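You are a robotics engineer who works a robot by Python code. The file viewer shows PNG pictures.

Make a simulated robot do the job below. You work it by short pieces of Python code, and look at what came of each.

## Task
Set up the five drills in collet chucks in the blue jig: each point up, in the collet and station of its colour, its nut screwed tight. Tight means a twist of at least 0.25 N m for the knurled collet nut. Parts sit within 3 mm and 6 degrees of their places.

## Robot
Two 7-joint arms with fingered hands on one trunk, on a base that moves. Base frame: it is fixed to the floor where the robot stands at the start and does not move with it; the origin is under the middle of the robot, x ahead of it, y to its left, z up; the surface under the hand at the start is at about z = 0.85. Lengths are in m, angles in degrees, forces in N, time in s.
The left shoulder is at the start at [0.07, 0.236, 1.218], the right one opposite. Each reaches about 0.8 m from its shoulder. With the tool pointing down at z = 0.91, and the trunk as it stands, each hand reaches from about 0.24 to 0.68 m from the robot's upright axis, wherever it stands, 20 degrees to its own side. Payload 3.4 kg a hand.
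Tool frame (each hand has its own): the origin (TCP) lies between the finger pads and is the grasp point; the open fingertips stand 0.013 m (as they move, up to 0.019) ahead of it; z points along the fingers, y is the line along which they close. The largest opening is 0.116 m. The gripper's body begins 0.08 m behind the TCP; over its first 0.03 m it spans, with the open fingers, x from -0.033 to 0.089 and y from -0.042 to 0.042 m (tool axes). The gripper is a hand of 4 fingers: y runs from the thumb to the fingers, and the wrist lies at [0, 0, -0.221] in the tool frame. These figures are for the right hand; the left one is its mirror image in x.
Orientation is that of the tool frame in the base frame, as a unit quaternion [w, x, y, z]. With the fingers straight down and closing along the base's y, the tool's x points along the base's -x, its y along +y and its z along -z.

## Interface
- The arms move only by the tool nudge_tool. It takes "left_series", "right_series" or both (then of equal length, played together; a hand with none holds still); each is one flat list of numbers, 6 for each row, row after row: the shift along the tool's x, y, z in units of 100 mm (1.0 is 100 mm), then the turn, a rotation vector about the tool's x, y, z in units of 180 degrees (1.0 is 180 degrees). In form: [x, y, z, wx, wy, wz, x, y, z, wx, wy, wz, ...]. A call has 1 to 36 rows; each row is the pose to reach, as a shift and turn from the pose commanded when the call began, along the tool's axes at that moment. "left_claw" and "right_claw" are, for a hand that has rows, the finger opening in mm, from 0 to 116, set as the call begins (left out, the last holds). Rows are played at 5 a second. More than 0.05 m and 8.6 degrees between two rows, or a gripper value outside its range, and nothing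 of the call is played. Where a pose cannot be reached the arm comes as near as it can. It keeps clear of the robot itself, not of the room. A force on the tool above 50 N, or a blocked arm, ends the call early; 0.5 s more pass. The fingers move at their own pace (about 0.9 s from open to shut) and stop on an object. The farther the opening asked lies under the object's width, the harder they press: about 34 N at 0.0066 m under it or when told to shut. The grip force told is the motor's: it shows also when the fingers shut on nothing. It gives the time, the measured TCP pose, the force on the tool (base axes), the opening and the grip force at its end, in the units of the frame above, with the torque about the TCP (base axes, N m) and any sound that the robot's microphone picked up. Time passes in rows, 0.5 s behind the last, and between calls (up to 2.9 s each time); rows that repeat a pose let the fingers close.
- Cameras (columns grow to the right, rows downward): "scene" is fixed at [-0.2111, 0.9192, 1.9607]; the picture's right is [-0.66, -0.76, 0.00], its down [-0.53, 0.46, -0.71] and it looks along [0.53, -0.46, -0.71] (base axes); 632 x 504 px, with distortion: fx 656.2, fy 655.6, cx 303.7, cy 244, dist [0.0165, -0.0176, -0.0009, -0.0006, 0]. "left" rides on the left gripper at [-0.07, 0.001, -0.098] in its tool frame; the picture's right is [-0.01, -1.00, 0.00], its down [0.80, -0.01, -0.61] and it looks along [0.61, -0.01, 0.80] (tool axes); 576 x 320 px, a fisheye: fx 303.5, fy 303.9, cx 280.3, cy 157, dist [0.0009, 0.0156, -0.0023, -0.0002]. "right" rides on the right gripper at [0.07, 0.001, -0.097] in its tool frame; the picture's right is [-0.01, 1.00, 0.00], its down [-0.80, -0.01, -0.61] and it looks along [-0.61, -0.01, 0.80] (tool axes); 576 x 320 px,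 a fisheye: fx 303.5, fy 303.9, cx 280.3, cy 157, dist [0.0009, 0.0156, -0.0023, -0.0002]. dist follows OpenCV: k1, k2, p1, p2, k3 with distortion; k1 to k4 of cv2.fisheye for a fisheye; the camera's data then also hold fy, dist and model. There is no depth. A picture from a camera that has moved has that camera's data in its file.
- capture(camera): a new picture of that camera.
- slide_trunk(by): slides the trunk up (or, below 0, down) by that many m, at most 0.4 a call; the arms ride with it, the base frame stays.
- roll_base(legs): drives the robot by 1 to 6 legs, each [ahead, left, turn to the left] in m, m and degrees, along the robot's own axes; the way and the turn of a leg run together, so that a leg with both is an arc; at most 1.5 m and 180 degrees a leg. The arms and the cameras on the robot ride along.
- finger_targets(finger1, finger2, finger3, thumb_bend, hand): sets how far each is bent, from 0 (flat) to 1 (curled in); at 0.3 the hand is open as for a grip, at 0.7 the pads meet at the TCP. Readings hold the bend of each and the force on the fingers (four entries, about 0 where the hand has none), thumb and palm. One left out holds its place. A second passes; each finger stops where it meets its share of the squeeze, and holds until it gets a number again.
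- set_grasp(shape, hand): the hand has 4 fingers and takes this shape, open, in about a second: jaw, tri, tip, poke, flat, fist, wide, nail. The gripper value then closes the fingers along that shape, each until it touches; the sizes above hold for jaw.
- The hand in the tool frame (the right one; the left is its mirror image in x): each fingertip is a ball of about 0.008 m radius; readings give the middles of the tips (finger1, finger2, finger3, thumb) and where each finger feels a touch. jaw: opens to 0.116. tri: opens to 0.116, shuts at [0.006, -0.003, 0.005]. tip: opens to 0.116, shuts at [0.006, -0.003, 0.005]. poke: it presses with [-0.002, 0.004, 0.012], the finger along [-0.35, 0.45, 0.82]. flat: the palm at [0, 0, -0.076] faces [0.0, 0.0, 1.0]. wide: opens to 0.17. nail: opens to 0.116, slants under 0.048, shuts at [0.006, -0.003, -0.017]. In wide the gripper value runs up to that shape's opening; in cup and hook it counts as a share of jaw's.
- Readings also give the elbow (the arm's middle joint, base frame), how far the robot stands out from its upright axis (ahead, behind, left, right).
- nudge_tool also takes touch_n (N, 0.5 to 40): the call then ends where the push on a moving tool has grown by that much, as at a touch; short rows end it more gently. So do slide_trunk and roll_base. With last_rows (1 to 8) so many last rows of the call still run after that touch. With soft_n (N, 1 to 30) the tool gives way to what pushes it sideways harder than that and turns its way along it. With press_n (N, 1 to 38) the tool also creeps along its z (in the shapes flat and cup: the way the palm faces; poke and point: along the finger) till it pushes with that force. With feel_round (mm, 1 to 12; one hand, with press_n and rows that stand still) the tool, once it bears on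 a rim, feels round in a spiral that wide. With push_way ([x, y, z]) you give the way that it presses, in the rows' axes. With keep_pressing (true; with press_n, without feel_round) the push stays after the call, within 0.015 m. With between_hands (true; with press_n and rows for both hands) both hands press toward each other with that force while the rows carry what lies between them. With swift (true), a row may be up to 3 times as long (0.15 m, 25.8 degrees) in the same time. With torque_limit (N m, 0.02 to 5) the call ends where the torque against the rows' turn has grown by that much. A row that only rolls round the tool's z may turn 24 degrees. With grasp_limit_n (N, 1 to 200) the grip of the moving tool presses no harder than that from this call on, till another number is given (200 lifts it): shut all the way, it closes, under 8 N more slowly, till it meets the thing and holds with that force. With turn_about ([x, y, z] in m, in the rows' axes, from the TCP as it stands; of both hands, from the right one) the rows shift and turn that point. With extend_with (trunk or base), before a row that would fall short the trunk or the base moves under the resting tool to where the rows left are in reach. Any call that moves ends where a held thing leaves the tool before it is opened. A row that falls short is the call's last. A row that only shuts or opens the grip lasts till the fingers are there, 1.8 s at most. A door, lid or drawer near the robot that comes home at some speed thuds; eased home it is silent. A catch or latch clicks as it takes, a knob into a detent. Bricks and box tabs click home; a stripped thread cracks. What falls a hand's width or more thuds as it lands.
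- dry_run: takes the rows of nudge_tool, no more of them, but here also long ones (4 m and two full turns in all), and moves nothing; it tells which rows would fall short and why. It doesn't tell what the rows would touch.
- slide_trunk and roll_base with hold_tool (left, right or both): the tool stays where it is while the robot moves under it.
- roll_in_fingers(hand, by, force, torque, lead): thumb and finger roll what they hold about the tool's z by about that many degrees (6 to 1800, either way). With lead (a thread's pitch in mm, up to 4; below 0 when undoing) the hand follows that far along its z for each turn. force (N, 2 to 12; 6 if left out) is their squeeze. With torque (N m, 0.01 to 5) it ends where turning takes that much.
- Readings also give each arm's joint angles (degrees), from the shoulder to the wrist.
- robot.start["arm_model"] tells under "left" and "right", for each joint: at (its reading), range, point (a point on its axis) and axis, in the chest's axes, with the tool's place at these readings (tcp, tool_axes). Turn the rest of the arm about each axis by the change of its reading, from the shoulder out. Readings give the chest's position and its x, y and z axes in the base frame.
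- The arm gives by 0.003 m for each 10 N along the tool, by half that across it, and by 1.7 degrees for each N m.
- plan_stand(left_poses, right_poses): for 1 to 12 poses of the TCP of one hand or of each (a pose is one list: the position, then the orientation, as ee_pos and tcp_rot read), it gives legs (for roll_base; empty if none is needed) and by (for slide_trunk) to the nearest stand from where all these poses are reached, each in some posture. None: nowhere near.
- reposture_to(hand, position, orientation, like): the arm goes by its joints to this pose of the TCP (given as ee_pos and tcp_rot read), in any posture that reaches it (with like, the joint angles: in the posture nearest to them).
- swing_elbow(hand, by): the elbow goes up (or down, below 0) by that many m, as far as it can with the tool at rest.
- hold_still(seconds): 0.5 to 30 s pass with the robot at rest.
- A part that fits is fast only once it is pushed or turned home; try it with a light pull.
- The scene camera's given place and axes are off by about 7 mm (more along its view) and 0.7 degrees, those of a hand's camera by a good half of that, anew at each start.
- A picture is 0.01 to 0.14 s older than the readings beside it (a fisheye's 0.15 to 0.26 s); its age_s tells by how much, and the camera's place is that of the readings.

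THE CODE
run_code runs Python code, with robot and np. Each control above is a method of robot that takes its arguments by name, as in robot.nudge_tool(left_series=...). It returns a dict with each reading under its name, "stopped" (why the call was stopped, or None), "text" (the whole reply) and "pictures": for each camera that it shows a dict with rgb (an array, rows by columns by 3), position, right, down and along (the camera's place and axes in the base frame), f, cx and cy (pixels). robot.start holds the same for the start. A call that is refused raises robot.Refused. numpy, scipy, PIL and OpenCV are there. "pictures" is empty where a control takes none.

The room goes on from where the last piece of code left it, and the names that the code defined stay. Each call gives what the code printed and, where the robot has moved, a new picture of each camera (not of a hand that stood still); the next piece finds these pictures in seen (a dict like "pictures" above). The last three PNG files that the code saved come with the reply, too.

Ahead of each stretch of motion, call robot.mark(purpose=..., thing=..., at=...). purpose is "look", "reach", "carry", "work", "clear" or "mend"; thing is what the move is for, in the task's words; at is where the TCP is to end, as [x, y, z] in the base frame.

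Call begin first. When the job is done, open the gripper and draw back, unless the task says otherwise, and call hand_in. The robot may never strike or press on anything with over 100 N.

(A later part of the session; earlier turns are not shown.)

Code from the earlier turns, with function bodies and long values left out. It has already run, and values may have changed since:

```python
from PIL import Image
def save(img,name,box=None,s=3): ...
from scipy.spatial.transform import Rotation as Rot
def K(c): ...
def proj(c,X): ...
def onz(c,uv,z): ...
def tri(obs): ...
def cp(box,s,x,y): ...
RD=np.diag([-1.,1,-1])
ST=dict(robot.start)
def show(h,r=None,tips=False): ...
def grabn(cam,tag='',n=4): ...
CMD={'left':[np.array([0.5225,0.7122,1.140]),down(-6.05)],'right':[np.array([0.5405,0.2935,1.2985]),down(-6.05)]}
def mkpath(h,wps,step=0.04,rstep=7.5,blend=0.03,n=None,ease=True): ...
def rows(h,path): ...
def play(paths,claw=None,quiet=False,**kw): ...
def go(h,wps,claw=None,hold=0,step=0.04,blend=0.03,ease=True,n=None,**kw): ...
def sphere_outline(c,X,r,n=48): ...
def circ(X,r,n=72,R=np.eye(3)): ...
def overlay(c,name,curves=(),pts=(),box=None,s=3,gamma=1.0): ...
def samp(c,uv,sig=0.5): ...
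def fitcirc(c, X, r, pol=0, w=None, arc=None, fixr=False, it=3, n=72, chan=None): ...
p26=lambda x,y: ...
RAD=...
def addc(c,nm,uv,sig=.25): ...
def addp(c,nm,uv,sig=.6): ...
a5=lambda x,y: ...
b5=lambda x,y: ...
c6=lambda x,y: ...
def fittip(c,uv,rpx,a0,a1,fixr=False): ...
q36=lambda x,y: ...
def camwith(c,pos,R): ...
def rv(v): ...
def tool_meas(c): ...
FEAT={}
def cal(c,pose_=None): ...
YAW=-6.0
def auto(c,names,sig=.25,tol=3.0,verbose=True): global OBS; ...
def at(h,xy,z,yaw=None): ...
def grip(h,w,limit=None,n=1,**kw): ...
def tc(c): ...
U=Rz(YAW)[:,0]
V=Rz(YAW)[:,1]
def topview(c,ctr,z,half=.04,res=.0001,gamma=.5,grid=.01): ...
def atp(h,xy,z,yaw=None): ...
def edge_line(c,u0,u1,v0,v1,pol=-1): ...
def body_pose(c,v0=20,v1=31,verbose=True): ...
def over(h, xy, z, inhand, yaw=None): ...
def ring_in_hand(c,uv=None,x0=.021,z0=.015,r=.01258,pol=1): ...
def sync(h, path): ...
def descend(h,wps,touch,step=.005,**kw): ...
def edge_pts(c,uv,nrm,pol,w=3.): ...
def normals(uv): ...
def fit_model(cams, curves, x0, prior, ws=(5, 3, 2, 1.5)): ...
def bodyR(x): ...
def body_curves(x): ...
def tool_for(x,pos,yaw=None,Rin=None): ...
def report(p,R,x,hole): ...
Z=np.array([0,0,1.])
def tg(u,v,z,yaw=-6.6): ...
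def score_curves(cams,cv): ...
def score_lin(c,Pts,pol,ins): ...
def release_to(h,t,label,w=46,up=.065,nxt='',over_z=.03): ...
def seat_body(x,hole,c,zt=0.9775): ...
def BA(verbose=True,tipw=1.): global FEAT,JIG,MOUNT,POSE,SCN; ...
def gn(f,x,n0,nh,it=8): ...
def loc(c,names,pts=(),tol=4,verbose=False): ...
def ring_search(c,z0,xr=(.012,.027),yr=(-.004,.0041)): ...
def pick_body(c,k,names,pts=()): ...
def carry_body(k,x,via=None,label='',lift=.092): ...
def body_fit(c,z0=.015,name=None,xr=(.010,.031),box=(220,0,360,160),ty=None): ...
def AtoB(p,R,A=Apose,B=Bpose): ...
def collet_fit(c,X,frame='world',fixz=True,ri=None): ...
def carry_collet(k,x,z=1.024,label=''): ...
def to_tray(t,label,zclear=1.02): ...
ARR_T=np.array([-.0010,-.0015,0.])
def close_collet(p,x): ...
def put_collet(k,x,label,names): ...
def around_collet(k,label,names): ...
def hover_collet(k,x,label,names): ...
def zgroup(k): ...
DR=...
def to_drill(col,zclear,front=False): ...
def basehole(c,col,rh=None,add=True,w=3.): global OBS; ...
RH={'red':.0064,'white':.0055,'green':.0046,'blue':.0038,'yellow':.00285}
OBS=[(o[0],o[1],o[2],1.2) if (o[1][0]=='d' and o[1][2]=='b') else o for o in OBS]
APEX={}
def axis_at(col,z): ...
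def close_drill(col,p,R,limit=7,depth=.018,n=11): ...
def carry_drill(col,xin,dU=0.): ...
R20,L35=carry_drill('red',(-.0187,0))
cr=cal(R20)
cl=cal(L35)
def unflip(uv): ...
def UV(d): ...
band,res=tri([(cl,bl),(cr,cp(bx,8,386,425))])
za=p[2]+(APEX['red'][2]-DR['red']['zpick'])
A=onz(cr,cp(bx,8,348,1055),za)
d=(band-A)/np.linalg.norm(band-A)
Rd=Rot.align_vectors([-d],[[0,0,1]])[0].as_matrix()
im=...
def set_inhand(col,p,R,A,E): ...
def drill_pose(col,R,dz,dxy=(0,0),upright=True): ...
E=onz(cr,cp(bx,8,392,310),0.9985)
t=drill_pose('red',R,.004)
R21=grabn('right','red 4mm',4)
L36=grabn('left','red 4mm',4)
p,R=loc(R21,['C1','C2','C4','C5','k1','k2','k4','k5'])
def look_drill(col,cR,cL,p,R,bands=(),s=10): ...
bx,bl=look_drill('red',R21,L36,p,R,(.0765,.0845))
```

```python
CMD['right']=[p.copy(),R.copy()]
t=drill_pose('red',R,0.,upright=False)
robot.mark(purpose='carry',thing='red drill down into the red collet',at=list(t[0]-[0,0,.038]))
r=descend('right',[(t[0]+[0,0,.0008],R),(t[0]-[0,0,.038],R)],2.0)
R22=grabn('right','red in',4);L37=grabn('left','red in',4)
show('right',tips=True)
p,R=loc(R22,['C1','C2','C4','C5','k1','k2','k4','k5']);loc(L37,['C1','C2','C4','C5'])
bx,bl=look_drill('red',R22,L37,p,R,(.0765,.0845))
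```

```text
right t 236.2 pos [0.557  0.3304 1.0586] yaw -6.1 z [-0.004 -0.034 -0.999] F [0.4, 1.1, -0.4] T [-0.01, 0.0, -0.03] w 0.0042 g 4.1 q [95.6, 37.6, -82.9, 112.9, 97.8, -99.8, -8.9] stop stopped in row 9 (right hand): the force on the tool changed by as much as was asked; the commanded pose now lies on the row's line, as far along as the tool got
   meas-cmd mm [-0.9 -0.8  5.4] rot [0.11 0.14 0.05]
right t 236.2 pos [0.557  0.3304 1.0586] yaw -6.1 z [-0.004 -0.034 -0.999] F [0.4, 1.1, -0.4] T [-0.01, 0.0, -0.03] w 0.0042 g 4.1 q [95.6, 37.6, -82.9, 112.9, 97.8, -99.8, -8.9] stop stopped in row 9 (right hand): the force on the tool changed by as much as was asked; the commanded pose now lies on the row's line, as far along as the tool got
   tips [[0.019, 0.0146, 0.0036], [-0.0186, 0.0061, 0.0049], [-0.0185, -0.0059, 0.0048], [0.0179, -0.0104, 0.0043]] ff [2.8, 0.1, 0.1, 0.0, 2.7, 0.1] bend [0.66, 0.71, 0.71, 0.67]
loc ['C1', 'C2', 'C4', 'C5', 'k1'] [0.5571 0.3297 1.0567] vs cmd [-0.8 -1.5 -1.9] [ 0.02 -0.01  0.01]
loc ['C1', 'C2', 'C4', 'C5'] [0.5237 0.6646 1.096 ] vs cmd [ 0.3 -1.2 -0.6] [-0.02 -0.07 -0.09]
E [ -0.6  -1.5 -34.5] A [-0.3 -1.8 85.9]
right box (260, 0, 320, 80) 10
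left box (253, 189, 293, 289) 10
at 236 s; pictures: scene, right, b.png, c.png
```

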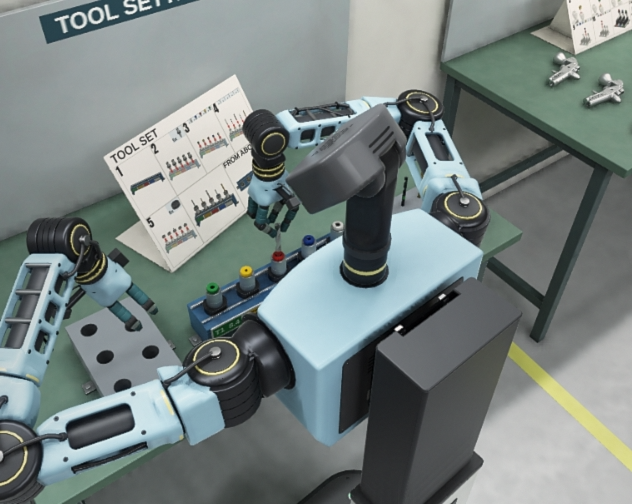

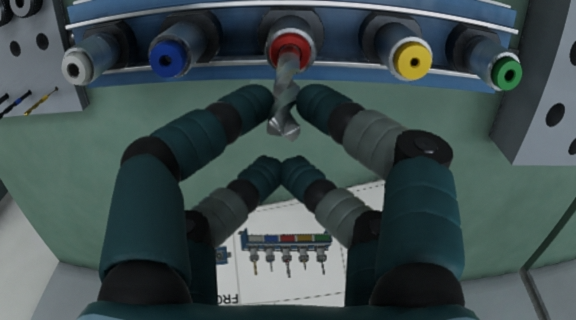

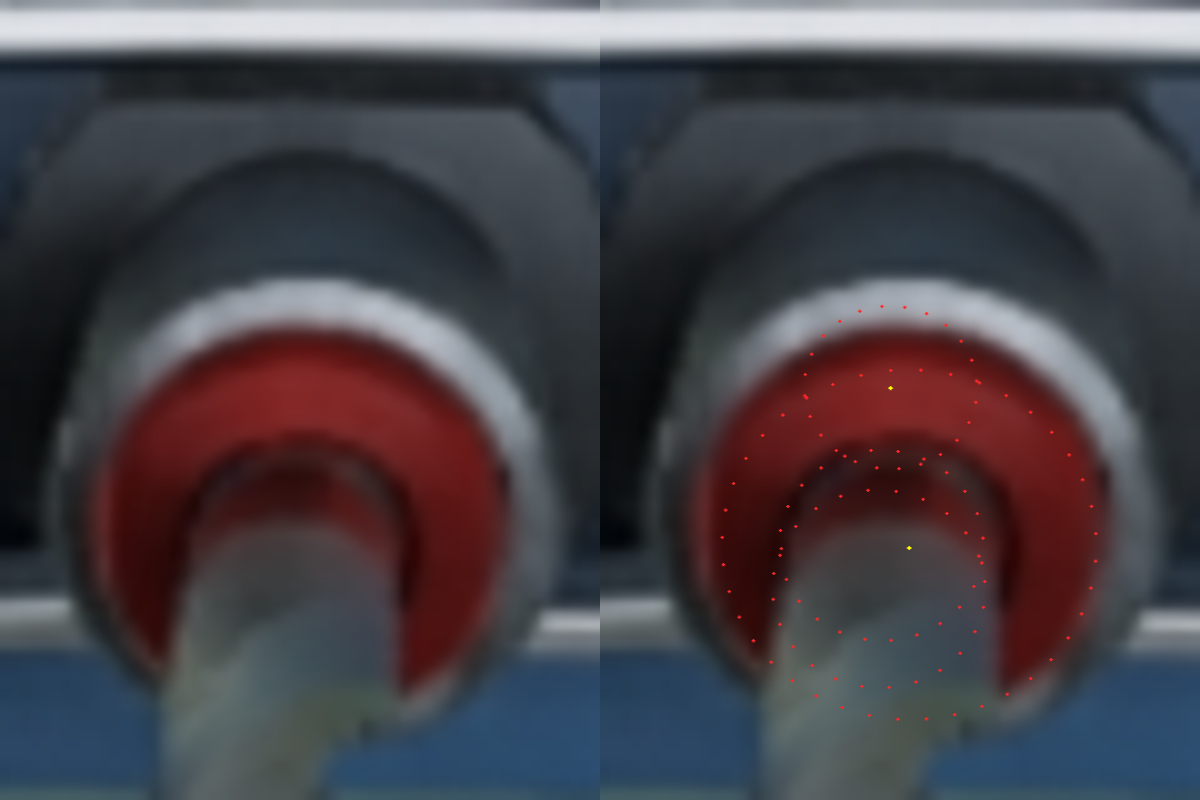

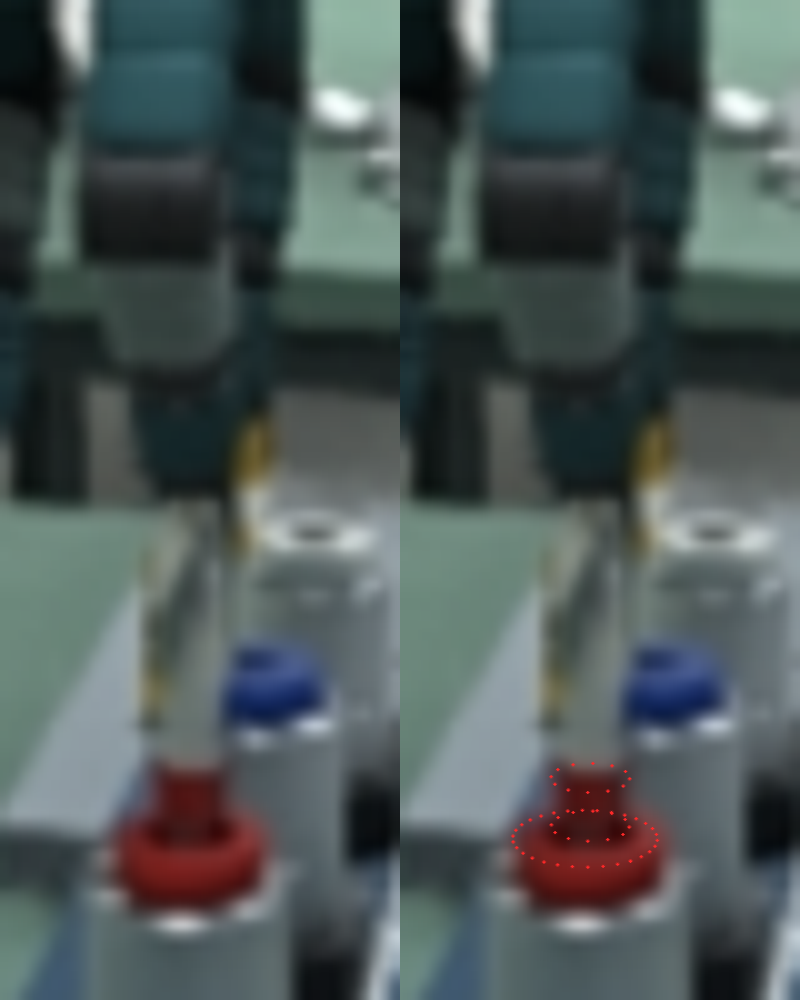

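```python
CMD['right']=[p.copy(),R.copy()]
t=p+.0012*V+.0004*U-[0,0,.006]
robot.mark(purpose='work',thing='red drill home in its collet',at=list(t))
r=descend('right',[(p+.0012*V+.0004*U-[0,0,.001],R),(t,R)],2.5,step=.002)
R23=grabn('right','red in',4);L38=grabn('left','red in',4)
show('right',tips=True)
p,R=loc(R23,['C1','C2','C4','C5','k1','k2','k4','k5']);loc(L38,['C1','C2','C4','C5'])
bx,bl=look_drill('red',R23,L38,p,R,(.0765,.0845))
```

```text
right t 237.5 pos [0.56   0.3315 1.0557] yaw -6.1 z [-0.006 -0.036 -0.999] F [-0.6, 0.2, -1.7] T [0.01, -0.03, 0.02] w 0.0019 g 4.4 q [95.3, 37.2, -83.0, 112.5, 97.5, -99.7, -9.0] stop stopped in row 4 (right hand): the force on the tool changed by as much as was asked; the commanded pose now lies on the row's line, as far along as the tool got
   meas-cmd mm [2.4 0.7 5. ] rot [-0.02  0.27  0.04]
right t 237.5 pos [0.56   0.3315 1.0557] yaw -6.1 z [-0.006 -0.036 -0.999] F [-0.6, 0.2, -1.7] T [0.01, -0.03, 0.02] w 0.0019 g 4.4 q [95.3, 37.2, -83.0, 112.5, 97.5, -99.7, -9.0] stop stopped in row 4 (right hand): the force on the tool changed by as much as was asked; the commanded pose now lies on the row's line, as far along as the tool got
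   tips [[0.019, 0.0146, 0.0036], [-0.0186, 0.0061, 0.0049], [-0.0185, -0.0059, 0.0048], [0.0181, -0.0099, 0.0053]] ff [2.9, 0.0, 0.0, 0.0, 3.0, 0.0] bend [0.66, 0.71, 0.71, 0.69]
loc ['C1', 'C2', 'C4', 'C5', 'k1'] [0.5585 0.3314 1.0554] vs cmd [ 1.1  1.  -0.3] [-0.04  0.07 -0.01]
loc ['C1', 'C2', 'C4', 'C5'] [0.5237 0.6645 1.0961] vs cmd [ 0.3 -1.3 -0.6] [-0.01 -0.07 -0.09]
E [  0.5   0.3 -35.8] A [ 1.   0.1 84.6]
right box (257, 0, 317, 80) 10
left box (254, 189, 294, 289) 10
at 238 s; pictures: scene, b.png, c.png
```

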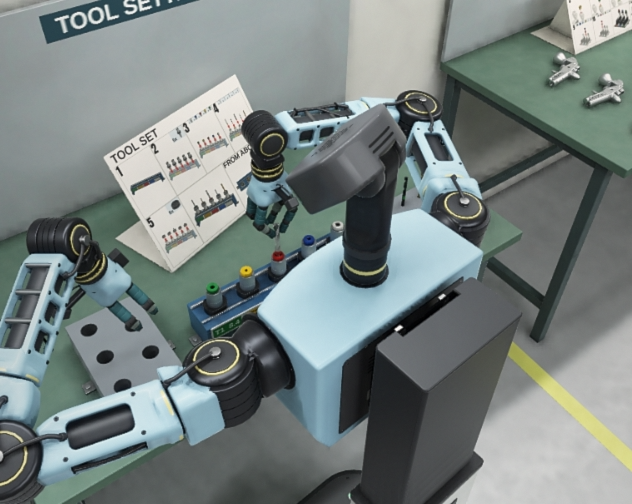

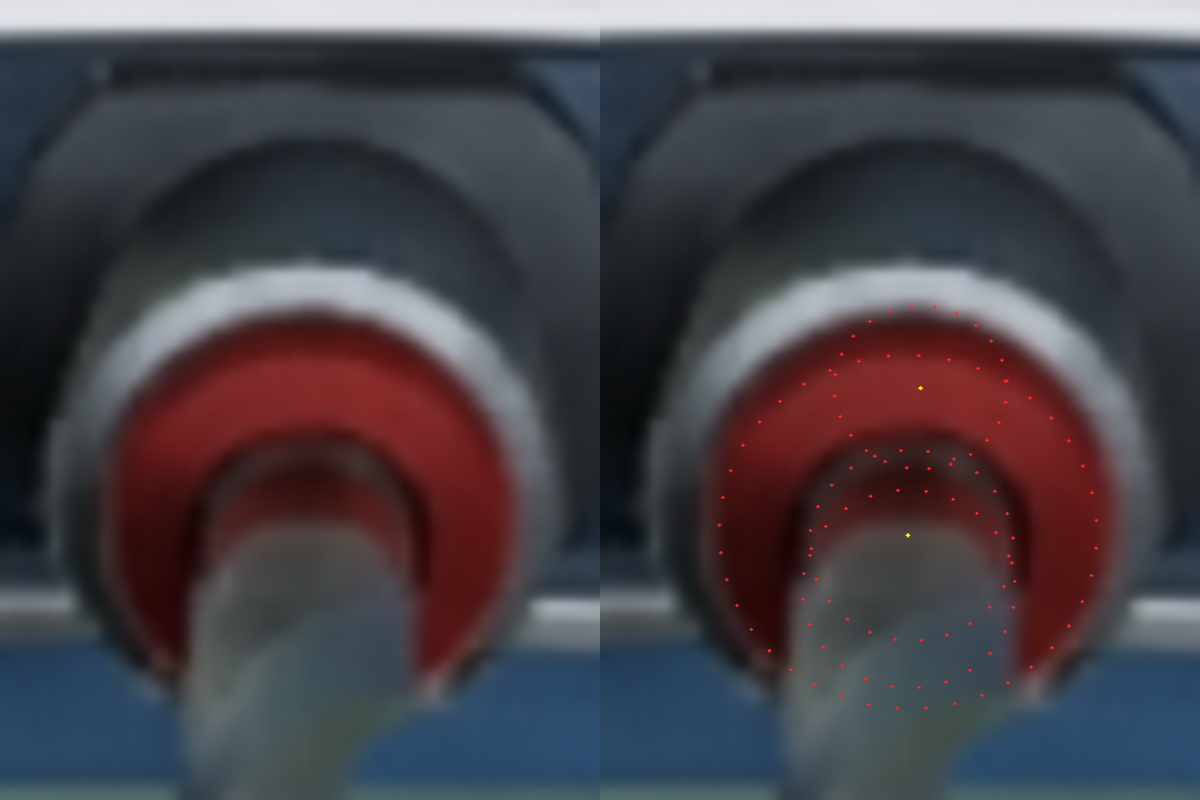

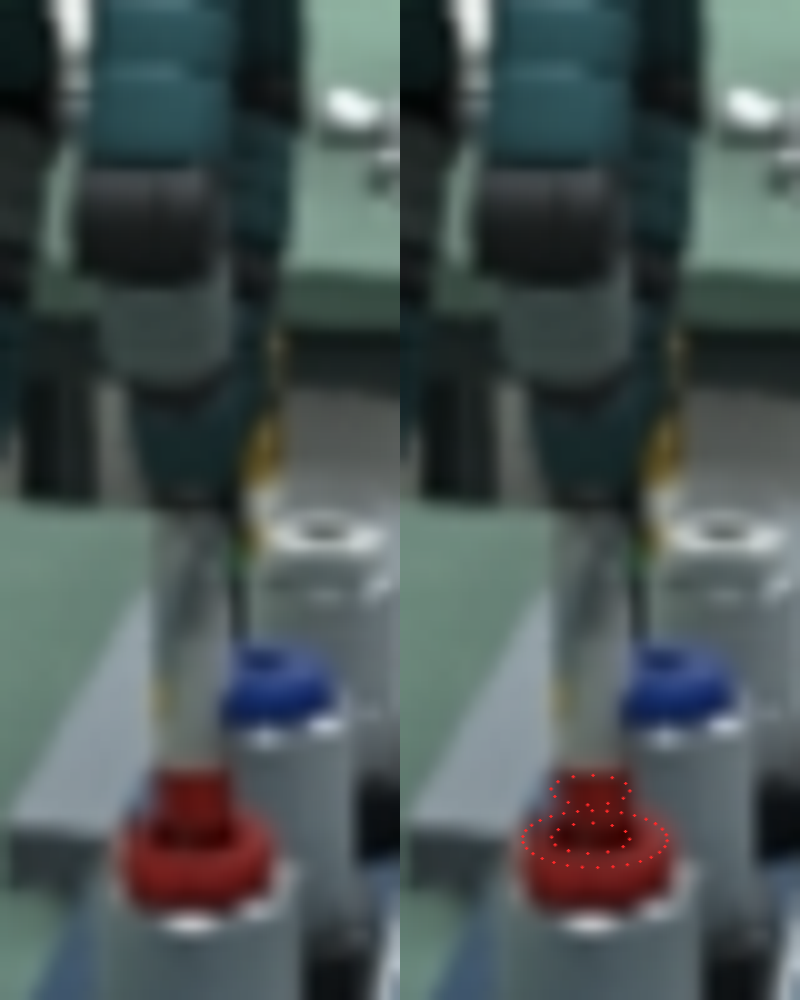

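```python
def to_drill(col,zclear,dU=0.):
    d=DR[col];tip=FEAT['d%st'%d['k']];t=atp('right',APEX[col],APEX[col][2]-.013);t=(t[0]-ARR_T-[0,0,.001],t[1])
    p,R=CMD['right'];op=round(2000*d['r']+14)
    robot.mark(purpose='clear',thing='drill set in its collet',at=list(np.r_[p[:2],zclear]))
    w=[(np.r_[p[:2],zclear+.008],R,.016),(np.r_[(p-V*((p-FEAT['h5'])@V+.08))[:2],zclear+.004],t[1],.05),(np.r_[t[0][:2],max(t[0][2]+.06,1.0)],t[1],.035),t]
    path=[(p,R)]*2+mkpath('right',w,step=.045);path+=[path[-1]]*2
    dd=robot.dry_run(right_series=rows('right',path))['text'];assert dd.startswith('every row'),dd
    robot.mark(purpose='reach',thing=col+' drill',at=list(t[0]))
    r=play({'right':path},{'right':op});assert not r['stopped']
    c=grabn('right','around '+col,3);return c
print(FEAT['dwt'],FEAT['dwb'],APEX['white'])
CMD['right']=[p.copy(),R.copy()]
R24=to_drill('white',1.095)
for col in DR:
    o=basehole(R24,col,RH[col]);print(col,o and (o['mad'],((o['X']-FEAT['d%sb'%DR[col]['k']])*1000).round(1)))
p,R=loc(R24,['n1','n2','n3','n4','n5','t_red','t_yel','t_wh','t_gr','t_bl'])
cr=cal(R24)
overlay(R24,'b.png',[proj(cr,circ(FEAT['dwb'],.0055,30)),proj(cr,circ(axis_at('white',APEX['white'][2]-.003),.005,30))],pts=[proj(cr,APEX['white'])],box=(220,0,350,160),s=6)
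L39=grabn('left','red set',4);save(L39['rgb'][::-1,::-1].copy(),'c.png',(245,25,335,200),6)
```

```text
[ 0.5543 -0.1347  0.9669] [ 0.5539 -0.135   0.8692] [ 0.5543 -0.1347  0.9669]
right t 243.6 pos [ 0.5743 -0.1342  0.9505] yaw -6.0 z [-0.002  0.002 -1.   ] F [0.9, -0.3, 0.1] T [0.03, 0.0, 0.03] w 0.0237 g 0.0 q [80.8, 83.1, -86.1, 76.7, 90.2, -84.6, -91.6] stop None
   meas-cmd mm [ 0.4  0.9 -2.4] rot [0.12 0.11 0.04]
red (0.05759646468324307, array([-0.4,  0.3,  0. ]))
white (0.11634477348380157, array([-0.7,  0.5,  0. ]))
green (0.08195433134991989, array([-0.6,  0.6,  0. ]))
blue (0.03695500381353016, array([-0.6,  0.4,  0. ]))
yellow (0.0731329362032176, array([-0.7,  0.4,  0. ]))
loc [] [ 0.5741 -0.1352  0.9501] vs cmd [ 0.2 -0.1 -2.8] [0.1  0.03 0.06]
at 244 s; pictures: scene, right, b.png, c.png
```

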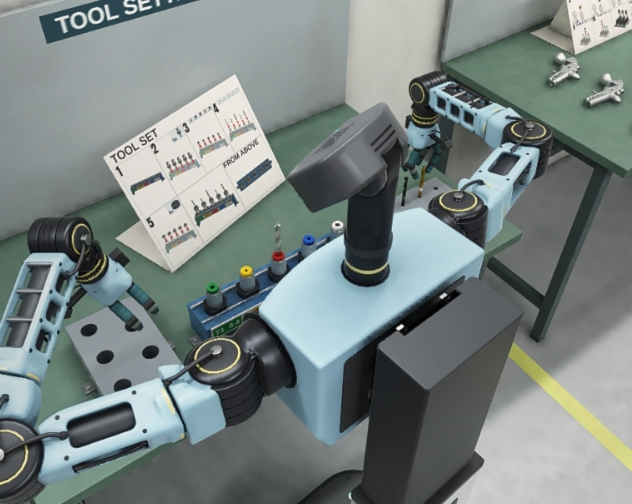

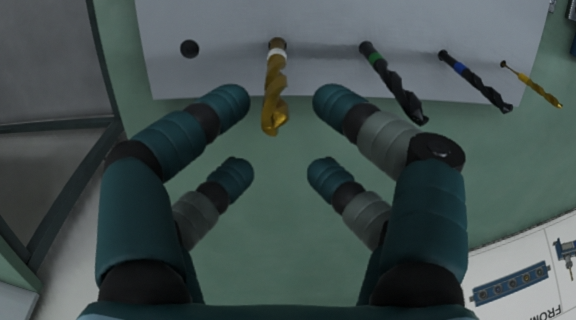

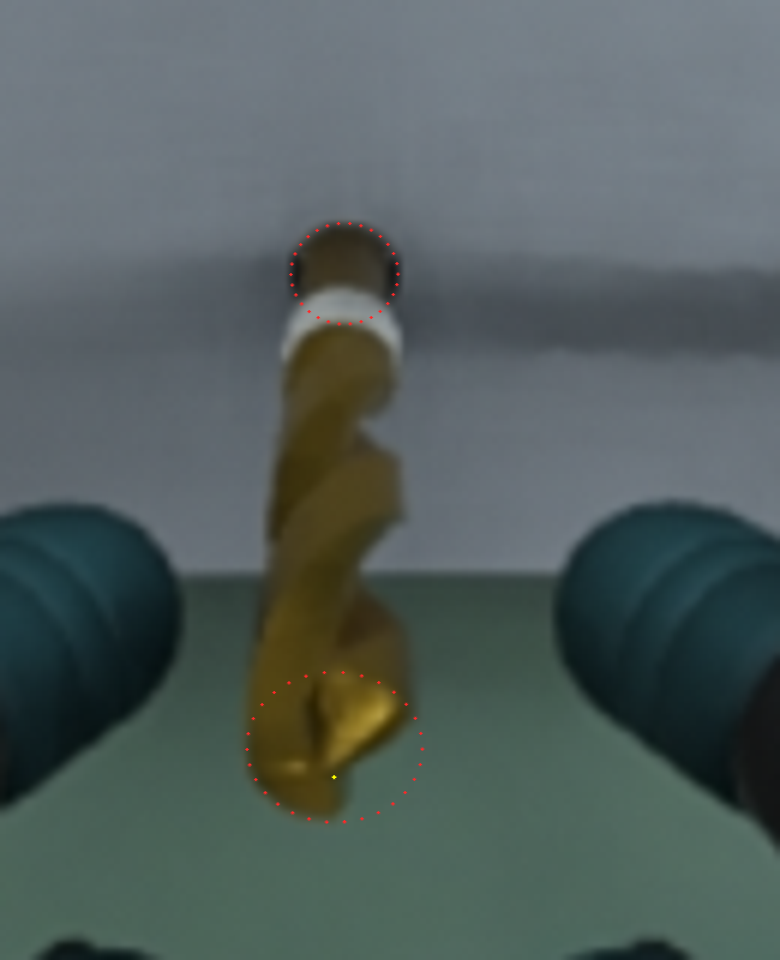

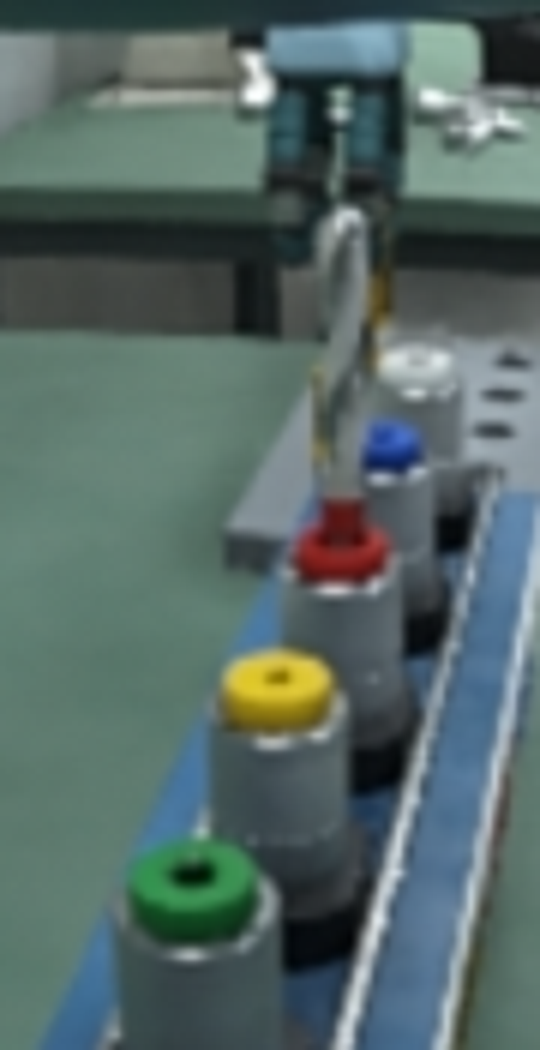

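```python
R25=close_drill('white',p,R,limit=7,n=11)
for col in DR: basehole(R25,col,RH[col])
p,R=loc(R25,[])
cr=cal(R25)
overlay(R25,'b.png',[proj(cr,circ(FEAT['dwb'],.0055,30)),proj(cr,circ(axis_at('white',APEX['white'][2]-.003),.005,30))],pts=[proj(cr,APEX['white'])],box=(220,0,350,160),s=6)
print(RD@R.T@(APEX['white']-p))
```

```text
trim [-1.2615 -1.444   2.8038]
right t 245.9 pos [ 0.5733 -0.1356  0.9536] yaw -6.0 z [-0.002  0.002 -1.   ] F [-0.6, 0.2, 0.2] T [-0.02, -0.01, -0.02] w 0.0041 g 7.0 q [81.1, 83.3, -85.8, 76.7, 90.1, -85.2, -91.8] stop None
   tips [[0.0189, 0.0115, 0.0048], [-0.0188, 0.0055, 0.0038], [-0.0188, -0.006, 0.0038], [0.0176, -0.0085, 0.004]] ff [6.0, 0.1, 0.0, 0.0, 6.0, 0.0] bend [0.67, 0.71, 0.71, 0.68]
[[0.0195, 0.0072, 0.0047], None, None, [0.019, -0.0027, 0.0037]]
loc [] [ 0.5732 -0.1358  0.9541] vs cmd [0.4 0.9 1.2] [ 0.09  0.03 -0.02]
[-0.019  -0.0009  0.0128]
at 246 s; pictures: scene, right, b.png
```

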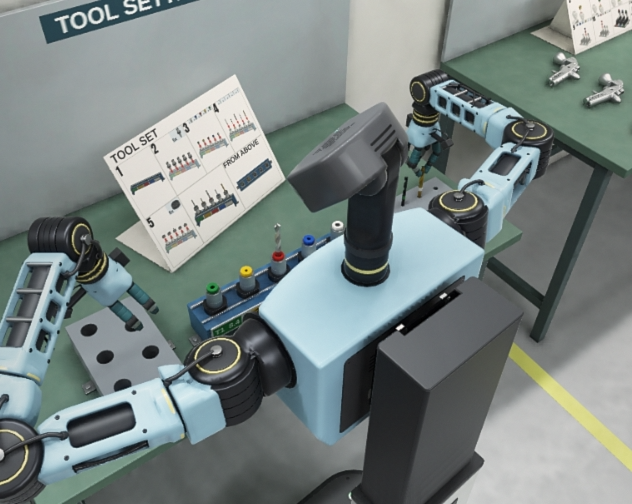

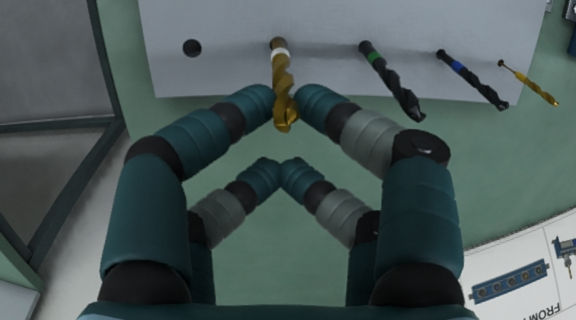

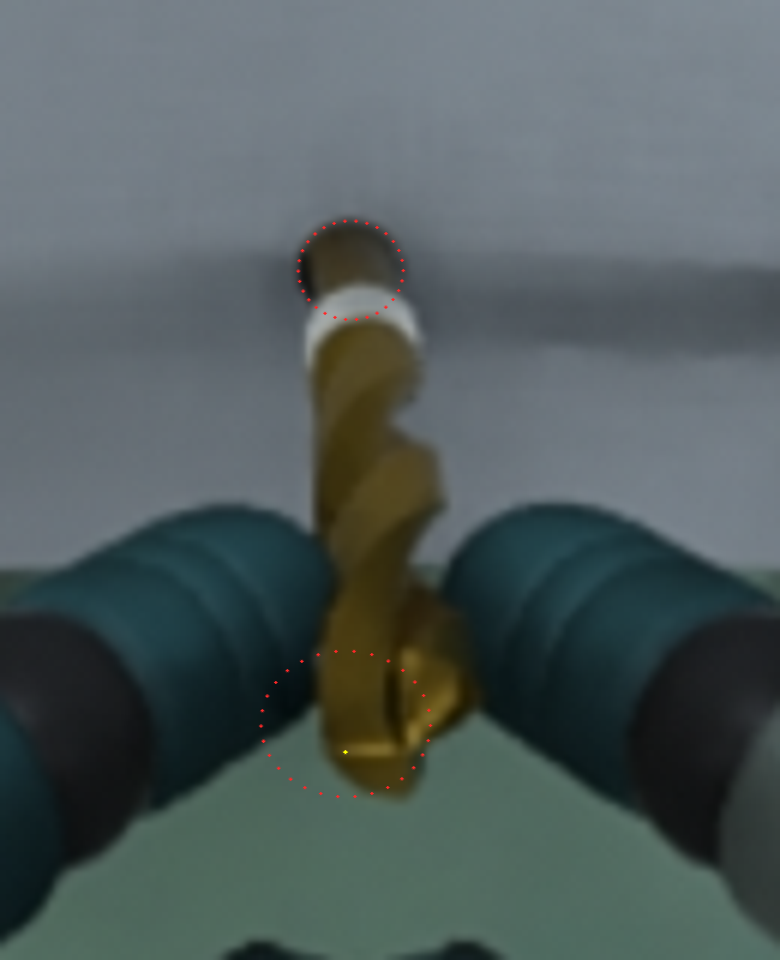

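```python
CMD['right'][0]=p.copy()
R26,L40=carry_drill('white',(-.019,.0005))
p,R=loc(R26,['C1','C2','C4','k1','k2','k4','k5','t_red','t_yel','t_wh','t_gr','t_bl','n1','n2'],verbose=True);loc(L40,['C1','C2'])
cr=cal(R26);u=proj(cr,FEAT['C5']);print(u)
save(R26['rgb'],'b.png',(240,0,330,150),8)
save(L40['rgb'][::-1,::-1].copy(),'c.png',(285,20,335,130),10)
```

```text
right t 250.3 pos [0.5441 0.1763 1.0976] yaw -6.0 z [-0.002  0.002 -1.   ] F [0.0, -0.1, -0.3] T [-0.01, 0.01, -0.01] w 0.0041 g 7.1 q [98.5, 67.3, -77.9, 119.7, 103.1, -105.5, -30.6] stop None
   meas-cmd mm [0.4 1.6 0.8] rot [0.12 0.11 0.04]
right t 250.3 pos [0.5441 0.1763 1.0976] yaw -6.0 z [-0.002  0.002 -1.   ] F [0.0, -0.1, -0.3] T [-0.01, 0.01, -0.01] w 0.0041 g 7.1 q [98.5, 67.3, -77.9, 119.7, 103.1, -105.5, -30.6] stop None
   tips [[0.0189, 0.0115, 0.0048], [-0.0188, 0.0055, 0.0038], [-0.0188, -0.006, 0.0038], [0.0176, -0.0085, 0.004]] ff [6.0, 0.1, 0.1, 0.0, 5.9, 0.0] bend [0.67, 0.71, 0.71, 0.69]
[[0.0196, 0.0063, 0.0045], None, None, [0.0187, -0.0029, 0.0038]]
skip C1 None
   C2 d mm [-0.2  0.3] r 2.79 mad 0.14 n 72
   C4 d mm [ 0.4 -0.1] r 3.95 mad 0.14 n 72
   t_red d mm [-0.2  0. ] r 11.02 mad 0.09 n 72
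   t_yel d mm [-0.1 -0.1] r 10.98 mad 0.06 n 72
   t_wh d mm [-0.2 -0.2] r 11.03 mad 0.06 n 72
   t_gr d mm [0.9 2.7] r 10.94 mad 0.06 n 72
   t_bl d mm [ 0.1 -0.1] r 10.96 mad 0.06 n 72
loc ['C2', 'C4', 't_red', 't_yel', 't_wh', 't_gr', 't_bl'] [0.5423 0.1749 1.0987] vs cmd [-1.4  0.2  1.9] [-0.08 -0.08  0.02]
loc ['C1', 'C2'] [0.5236 0.6659 1.0968] vs cmd [0.1 0.1 0.2] [-0.09 -0.09 -0.07]
[284.2401  36.1317]
at 250 s; pictures: scene, right, b.png, c.png
```

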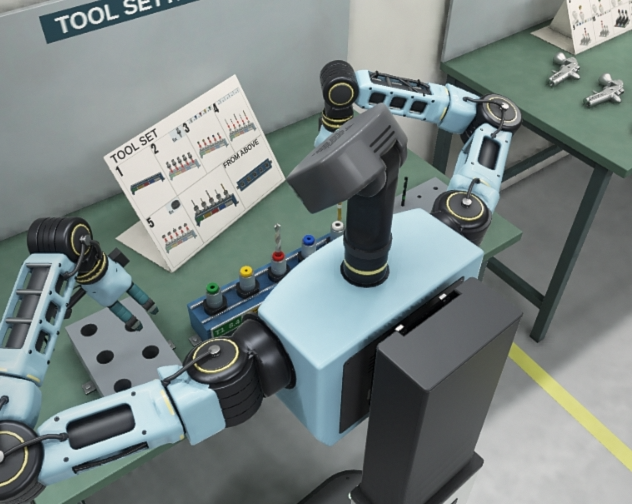

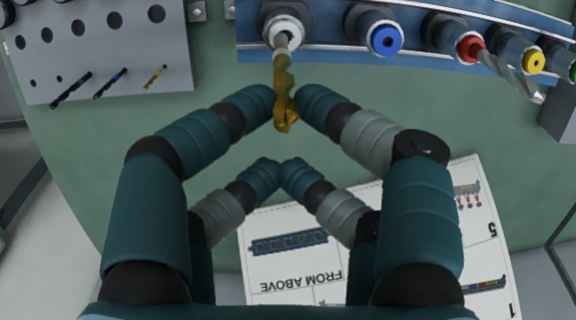

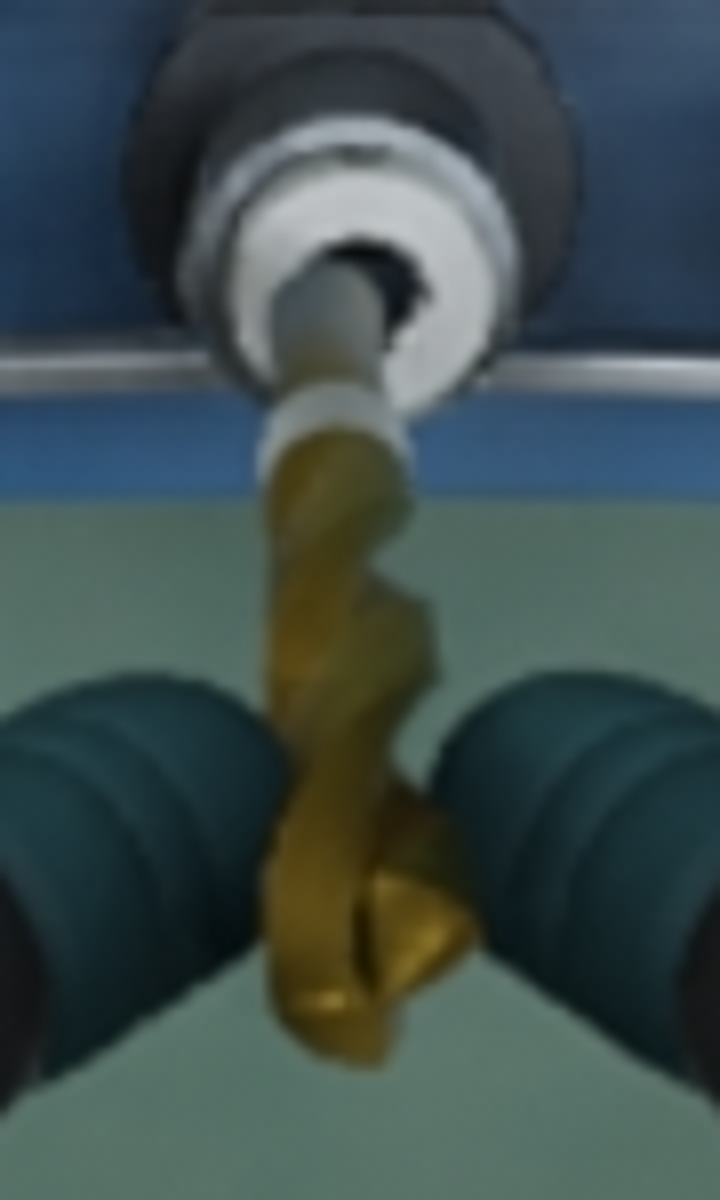

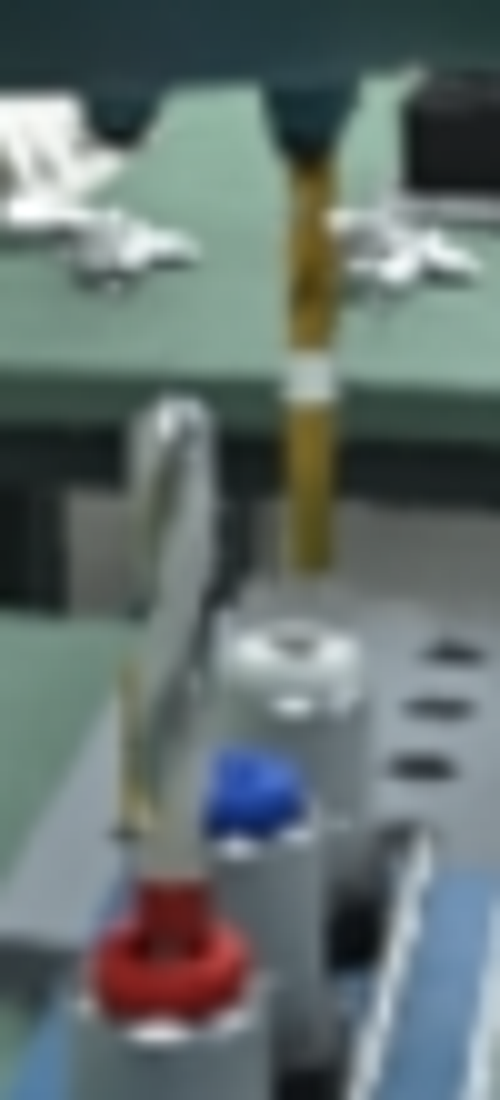

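```python
OBS=[o for o in OBS if not(o[0]==R26['id'] and o[1]=='t_gr')]
p,R=loc(R26,['C2','C4','t_red','t_yel','t_wh','t_bl'],verbose=True)
cr=cal(R26);o=fitcirc(cr,FEAT['t_gr'],.011,1,w=.004,it=5);print(o['X']-FEAT['t_gr']);FEAT['t_gr']=o['X']
o=fitcirc(cr,FEAT['C5'],.0052,1,w=.002,arc=(YAW+60,YAW+200),fixr=True,it=4);print('hole',UV(o['X']-FEAT['C5']),o['mad'],(o['uv']-[240,0]+.5)*8)
o=fitcirc(cr,FEAT['C5'],.0111,-1,w=.002,arc=(YAW+40,YAW+290),it=4);print('outer',UV(o['X']-FEAT['C5']),o['r'],o['mad'],(o['uv']-[240,0]+.5)*8)
cl=cal(L40);bx=(240,0,330,150);bL=(285,20,335,130)
print('left hole pred',(unflip(proj(cl,FEAT['C5']))-bL[:2]+.5)*10)
E,res=tri([(cl,unflip(cp(bL,10,311,573))),(cr,cp(bx,8,328,311))]);print('E',UV(E-FEAT['C5']),res, 'below tcp',p[2]-E[2])
B,res=tri([(cl,unflip(cp(bL,10,311,376))),(cr,cp(bx,8,334,474))]);print('band',UV(B-FEAT['C5']),res)
za=p[2]+(APEX['white'][2]-DR['white']['zpick'])
A=onz(cr,cp(bx,8,370,1000),za);print('apex',UV(A-FEAT['C5']))
for z in(.996,.998,1.): print(z,UV(onz(cr,cp(bx,8,328,311),z)-FEAT['C5']))
```

```text
C2 d mm [-0.2  0.3] r 2.79 mad 0.14 n 72
   C4 d mm [ 0.4 -0.1] r 3.95 mad 0.14 n 72
   t_red d mm [-0.2  0.1] r 11.02 mad 0.09 n 72
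   t_yel d mm [-0.1  0. ] r 10.97 mad 0.06 n 72
   t_wh d mm [-0.1 -0.1] r 11.02 mad 0.06 n 72
   t_bl d mm [0.2 0.1] r 10.95 mad 0.06 n 72
loc ['C2', 'C4', 't_red', 't_yel', 't_wh', 't_bl'] [0.5423 0.1749 1.0986] vs cmd [-1.4  0.2  1.8] [-0.06 -0.09  0.03]
[0.001  0.0028 0.    ]
hole [0.1207 0.7926 0.    ] 0.14460013675899525 [366.7623 294.2023]
outer [0.3399 0.4244 0.    ] 0.01178153816296994 0.18389885853745688 [362.6486 296.4982]
left hole pred [293.3688 651.488 ]
E [-2.7802 -2.6157 15.8992] [array([0.1, 0. ]), array([-0. , -0.4])] below tcp 0.09795105680734673
band [-2.0998 -2.1313 56.5321] [array([0.2, 0.1]), array([-0. , -0.6])]
apex [ -1.9797  -0.575  126.6765]
0.996 [-1.2598 -2.6156 11.241 ]
0.998 [-1.7989 -2.611  13.241 ]
1.0 [-2.338  -2.6063 15.241 ]
at 250 s; pictures: none, as the robot has not moved
```

```python
E=onz(cr,cp(bx,8,328,311),1.0);set_inhand('white',p,R,A,E);print(DR['white'])
FEAT['C5']=FEAT['C5']+.0002*U+.0006*V
CMD['right']=[p.copy(),R.copy()]
t=drill_pose('white',R,.0045);print(UV(t[0]-p),np.degrees(Rot.from_matrix(t[1]@R.T).as_rotvec()))
robot.mark(purpose='carry',thing='white drill into the white collet',at=list(t[0]-[0,0,.038]))
r=go('right',[t],step=.006,hold=2)
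R27=grabn('right','white 4mm',4);L41=grabn('left','white 4mm',4)
p,R=loc(R27,['C2','C4','t_red','t_yel','t_wh','t_bl','t_gr']);loc(L41,['C1','C2'])
bx,bl=look_drill('white',R27,L41,p,R,(.066,.074))
```

```text
{'k': 'w', 'r': 0.005, 'st': 5, 'zpick': np.float64(0.9540682036120934), 'A': array([ 0.0191,  0.0021, -0.0129]), 'E': array([0.0197, 0.0002, 0.0986])}
[  2.2209   1.4085 -10.6971] [ 1.0194 -0.2924  0.    ]
right t 251.5 pos [0.5468 0.1758 1.0879] yaw -6.0 z [-0.001  0.018 -1.   ] F [0.8, 0.1, -1.4] T [0.0, 0.0, -0.02] w 0.0041 g 6.8 q [97.1, 68.1, -78.3, 119.9, 102.2, -103.5, -31.5] stop None
   meas-cmd mm [ 2.1 -0.2 -0. ] rot [0.07 0.44 0.02]
loc ['C2', 'C4', 't_red', 't_yel', 't_wh', 't_bl', 't_gr'] [0.5451 0.1762 1.0891] vs cmd [0.4 0.2 1.2] [-0.04  0.27  0.03]
loc ['C1', 'C2'] [0.5236 0.6657 1.097 ] vs cmd [ 0.1 -0.1  0.3] [-0.09 -0.09 -0.08]
E [-0.1  0.1  5.8] A [  0.4   0.2 117.2]
right box (250, 0, 310, 80) 10
left box (241, 219, 281, 319) 10
at 252 s; pictures: scene, right, b.png, c.png
```

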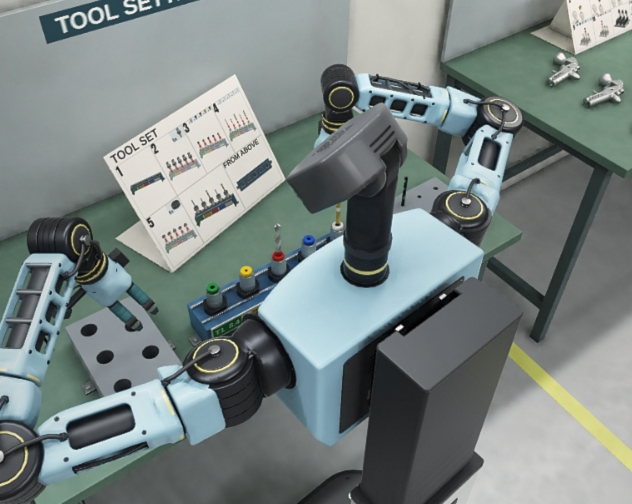

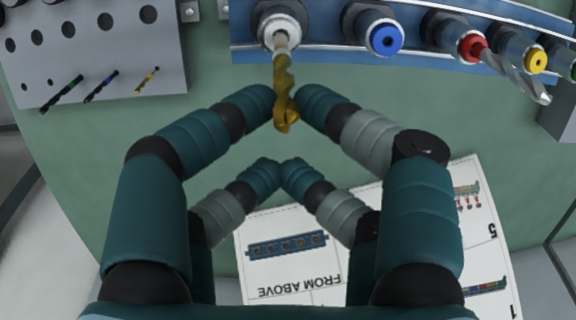

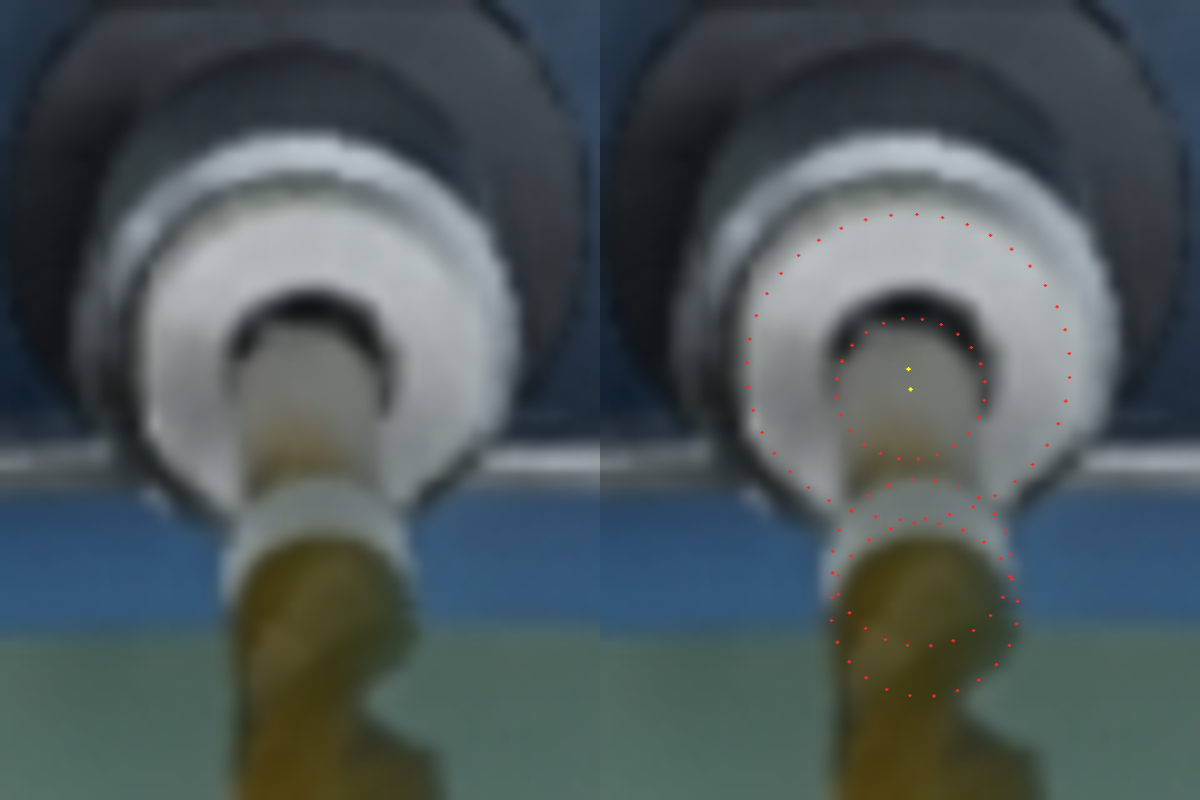

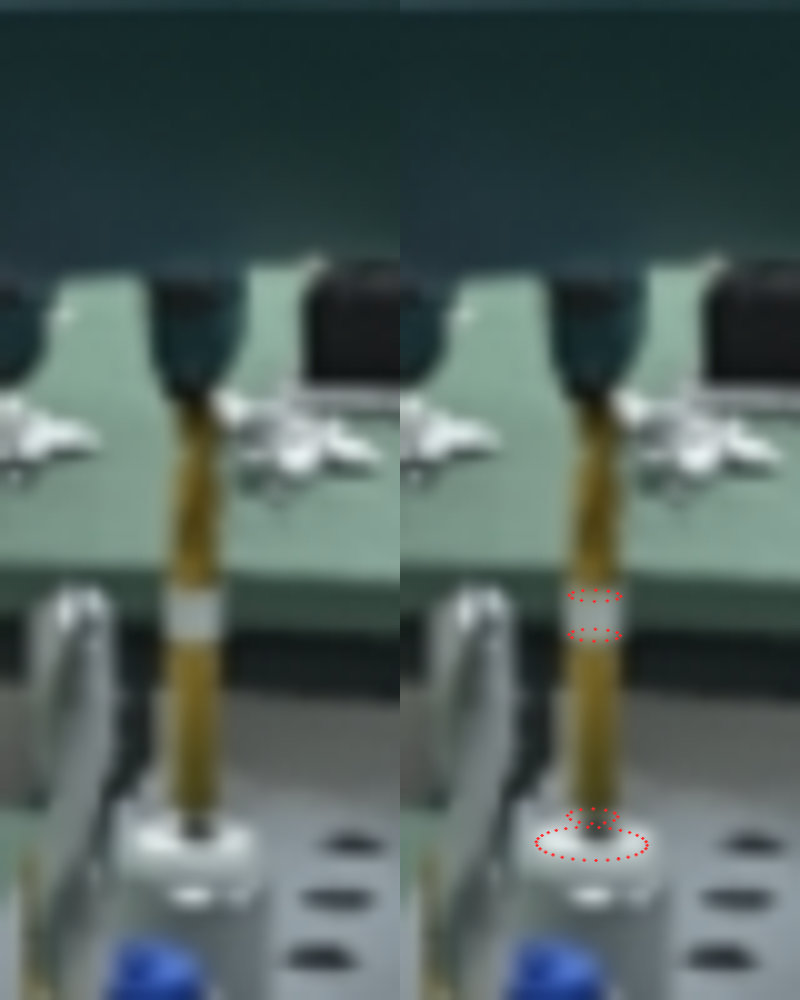

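```python
def insert(col,p,R,depth=.038,touch=2.5,dxy=(0,0)):
    CMD['right']=[p.copy(),R.copy()]
    t=drill_pose(col,R,0.,dxy,upright=False)
    robot.mark(purpose='carry',thing='%s drill down into the %s collet'%(col,col),at=list(t[0]-[0,0,.035]))
    r=descend('right',[(t[0]+[0,0,min(.0015,(p[2]-t[0][2])/2)],R),(t[0]-[0,0,depth],R)],touch)
    print('ff',ST['right_finger forces'])
    return grabn('right',col+' in',4),grabn('left',col+' in',4)
R28,L42=insert('white',p,R)
p,R=loc(R28,['C2','C4','t_red','t_yel','t_wh','t_bl','t_gr']);loc(L42,['C1','C2'])
bx,bl=look_drill('white',R28,L42,p,R,(.066,.074))
```

```text
right t 254.1 pos [0.5442 0.1767 1.0499] yaw -6.0 z [-0.001  0.018 -1.   ] F [0.2, 0.2, 0.7] T [-0.01, -0.01, 0.0] w 0.0041 g 6.9 q [92.4, 69.8, -80.3, 122.3, 97.8, -98.8, -31.9] stop stopped in row 9 (right hand): the force on the tool changed by as much as was asked; the commanded pose now lies on the row's line, as far along as the tool got
   meas-cmd mm [-0.9  0.6  4.6] rot [ 0.12  0.17 -0.01]
ff [6.4, 0.1, 0.0, 0.0, 6.5, 0.0]
loc ['C2', 'C4', 't_red', 't_yel', 't_wh', 't_gr'] [0.5444 0.176  1.0501] vs cmd [-0.8 -0.2  0.2] [0.04 0.05 0.05]
loc ['C1', 'C2'] [0.5236 0.6659 1.0967] vs cmd [ 0.2  0.1 -0. ] [-0.09 -0.05 -0.08]
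E [ -0.8  -0.2 -33.2] A [-0.2 -0.1 78.3]
right box (251, 0, 311, 80) 10
left box (241, 219, 281, 319) 10
at 254 s; pictures: scene, right, b.png, c.png
```

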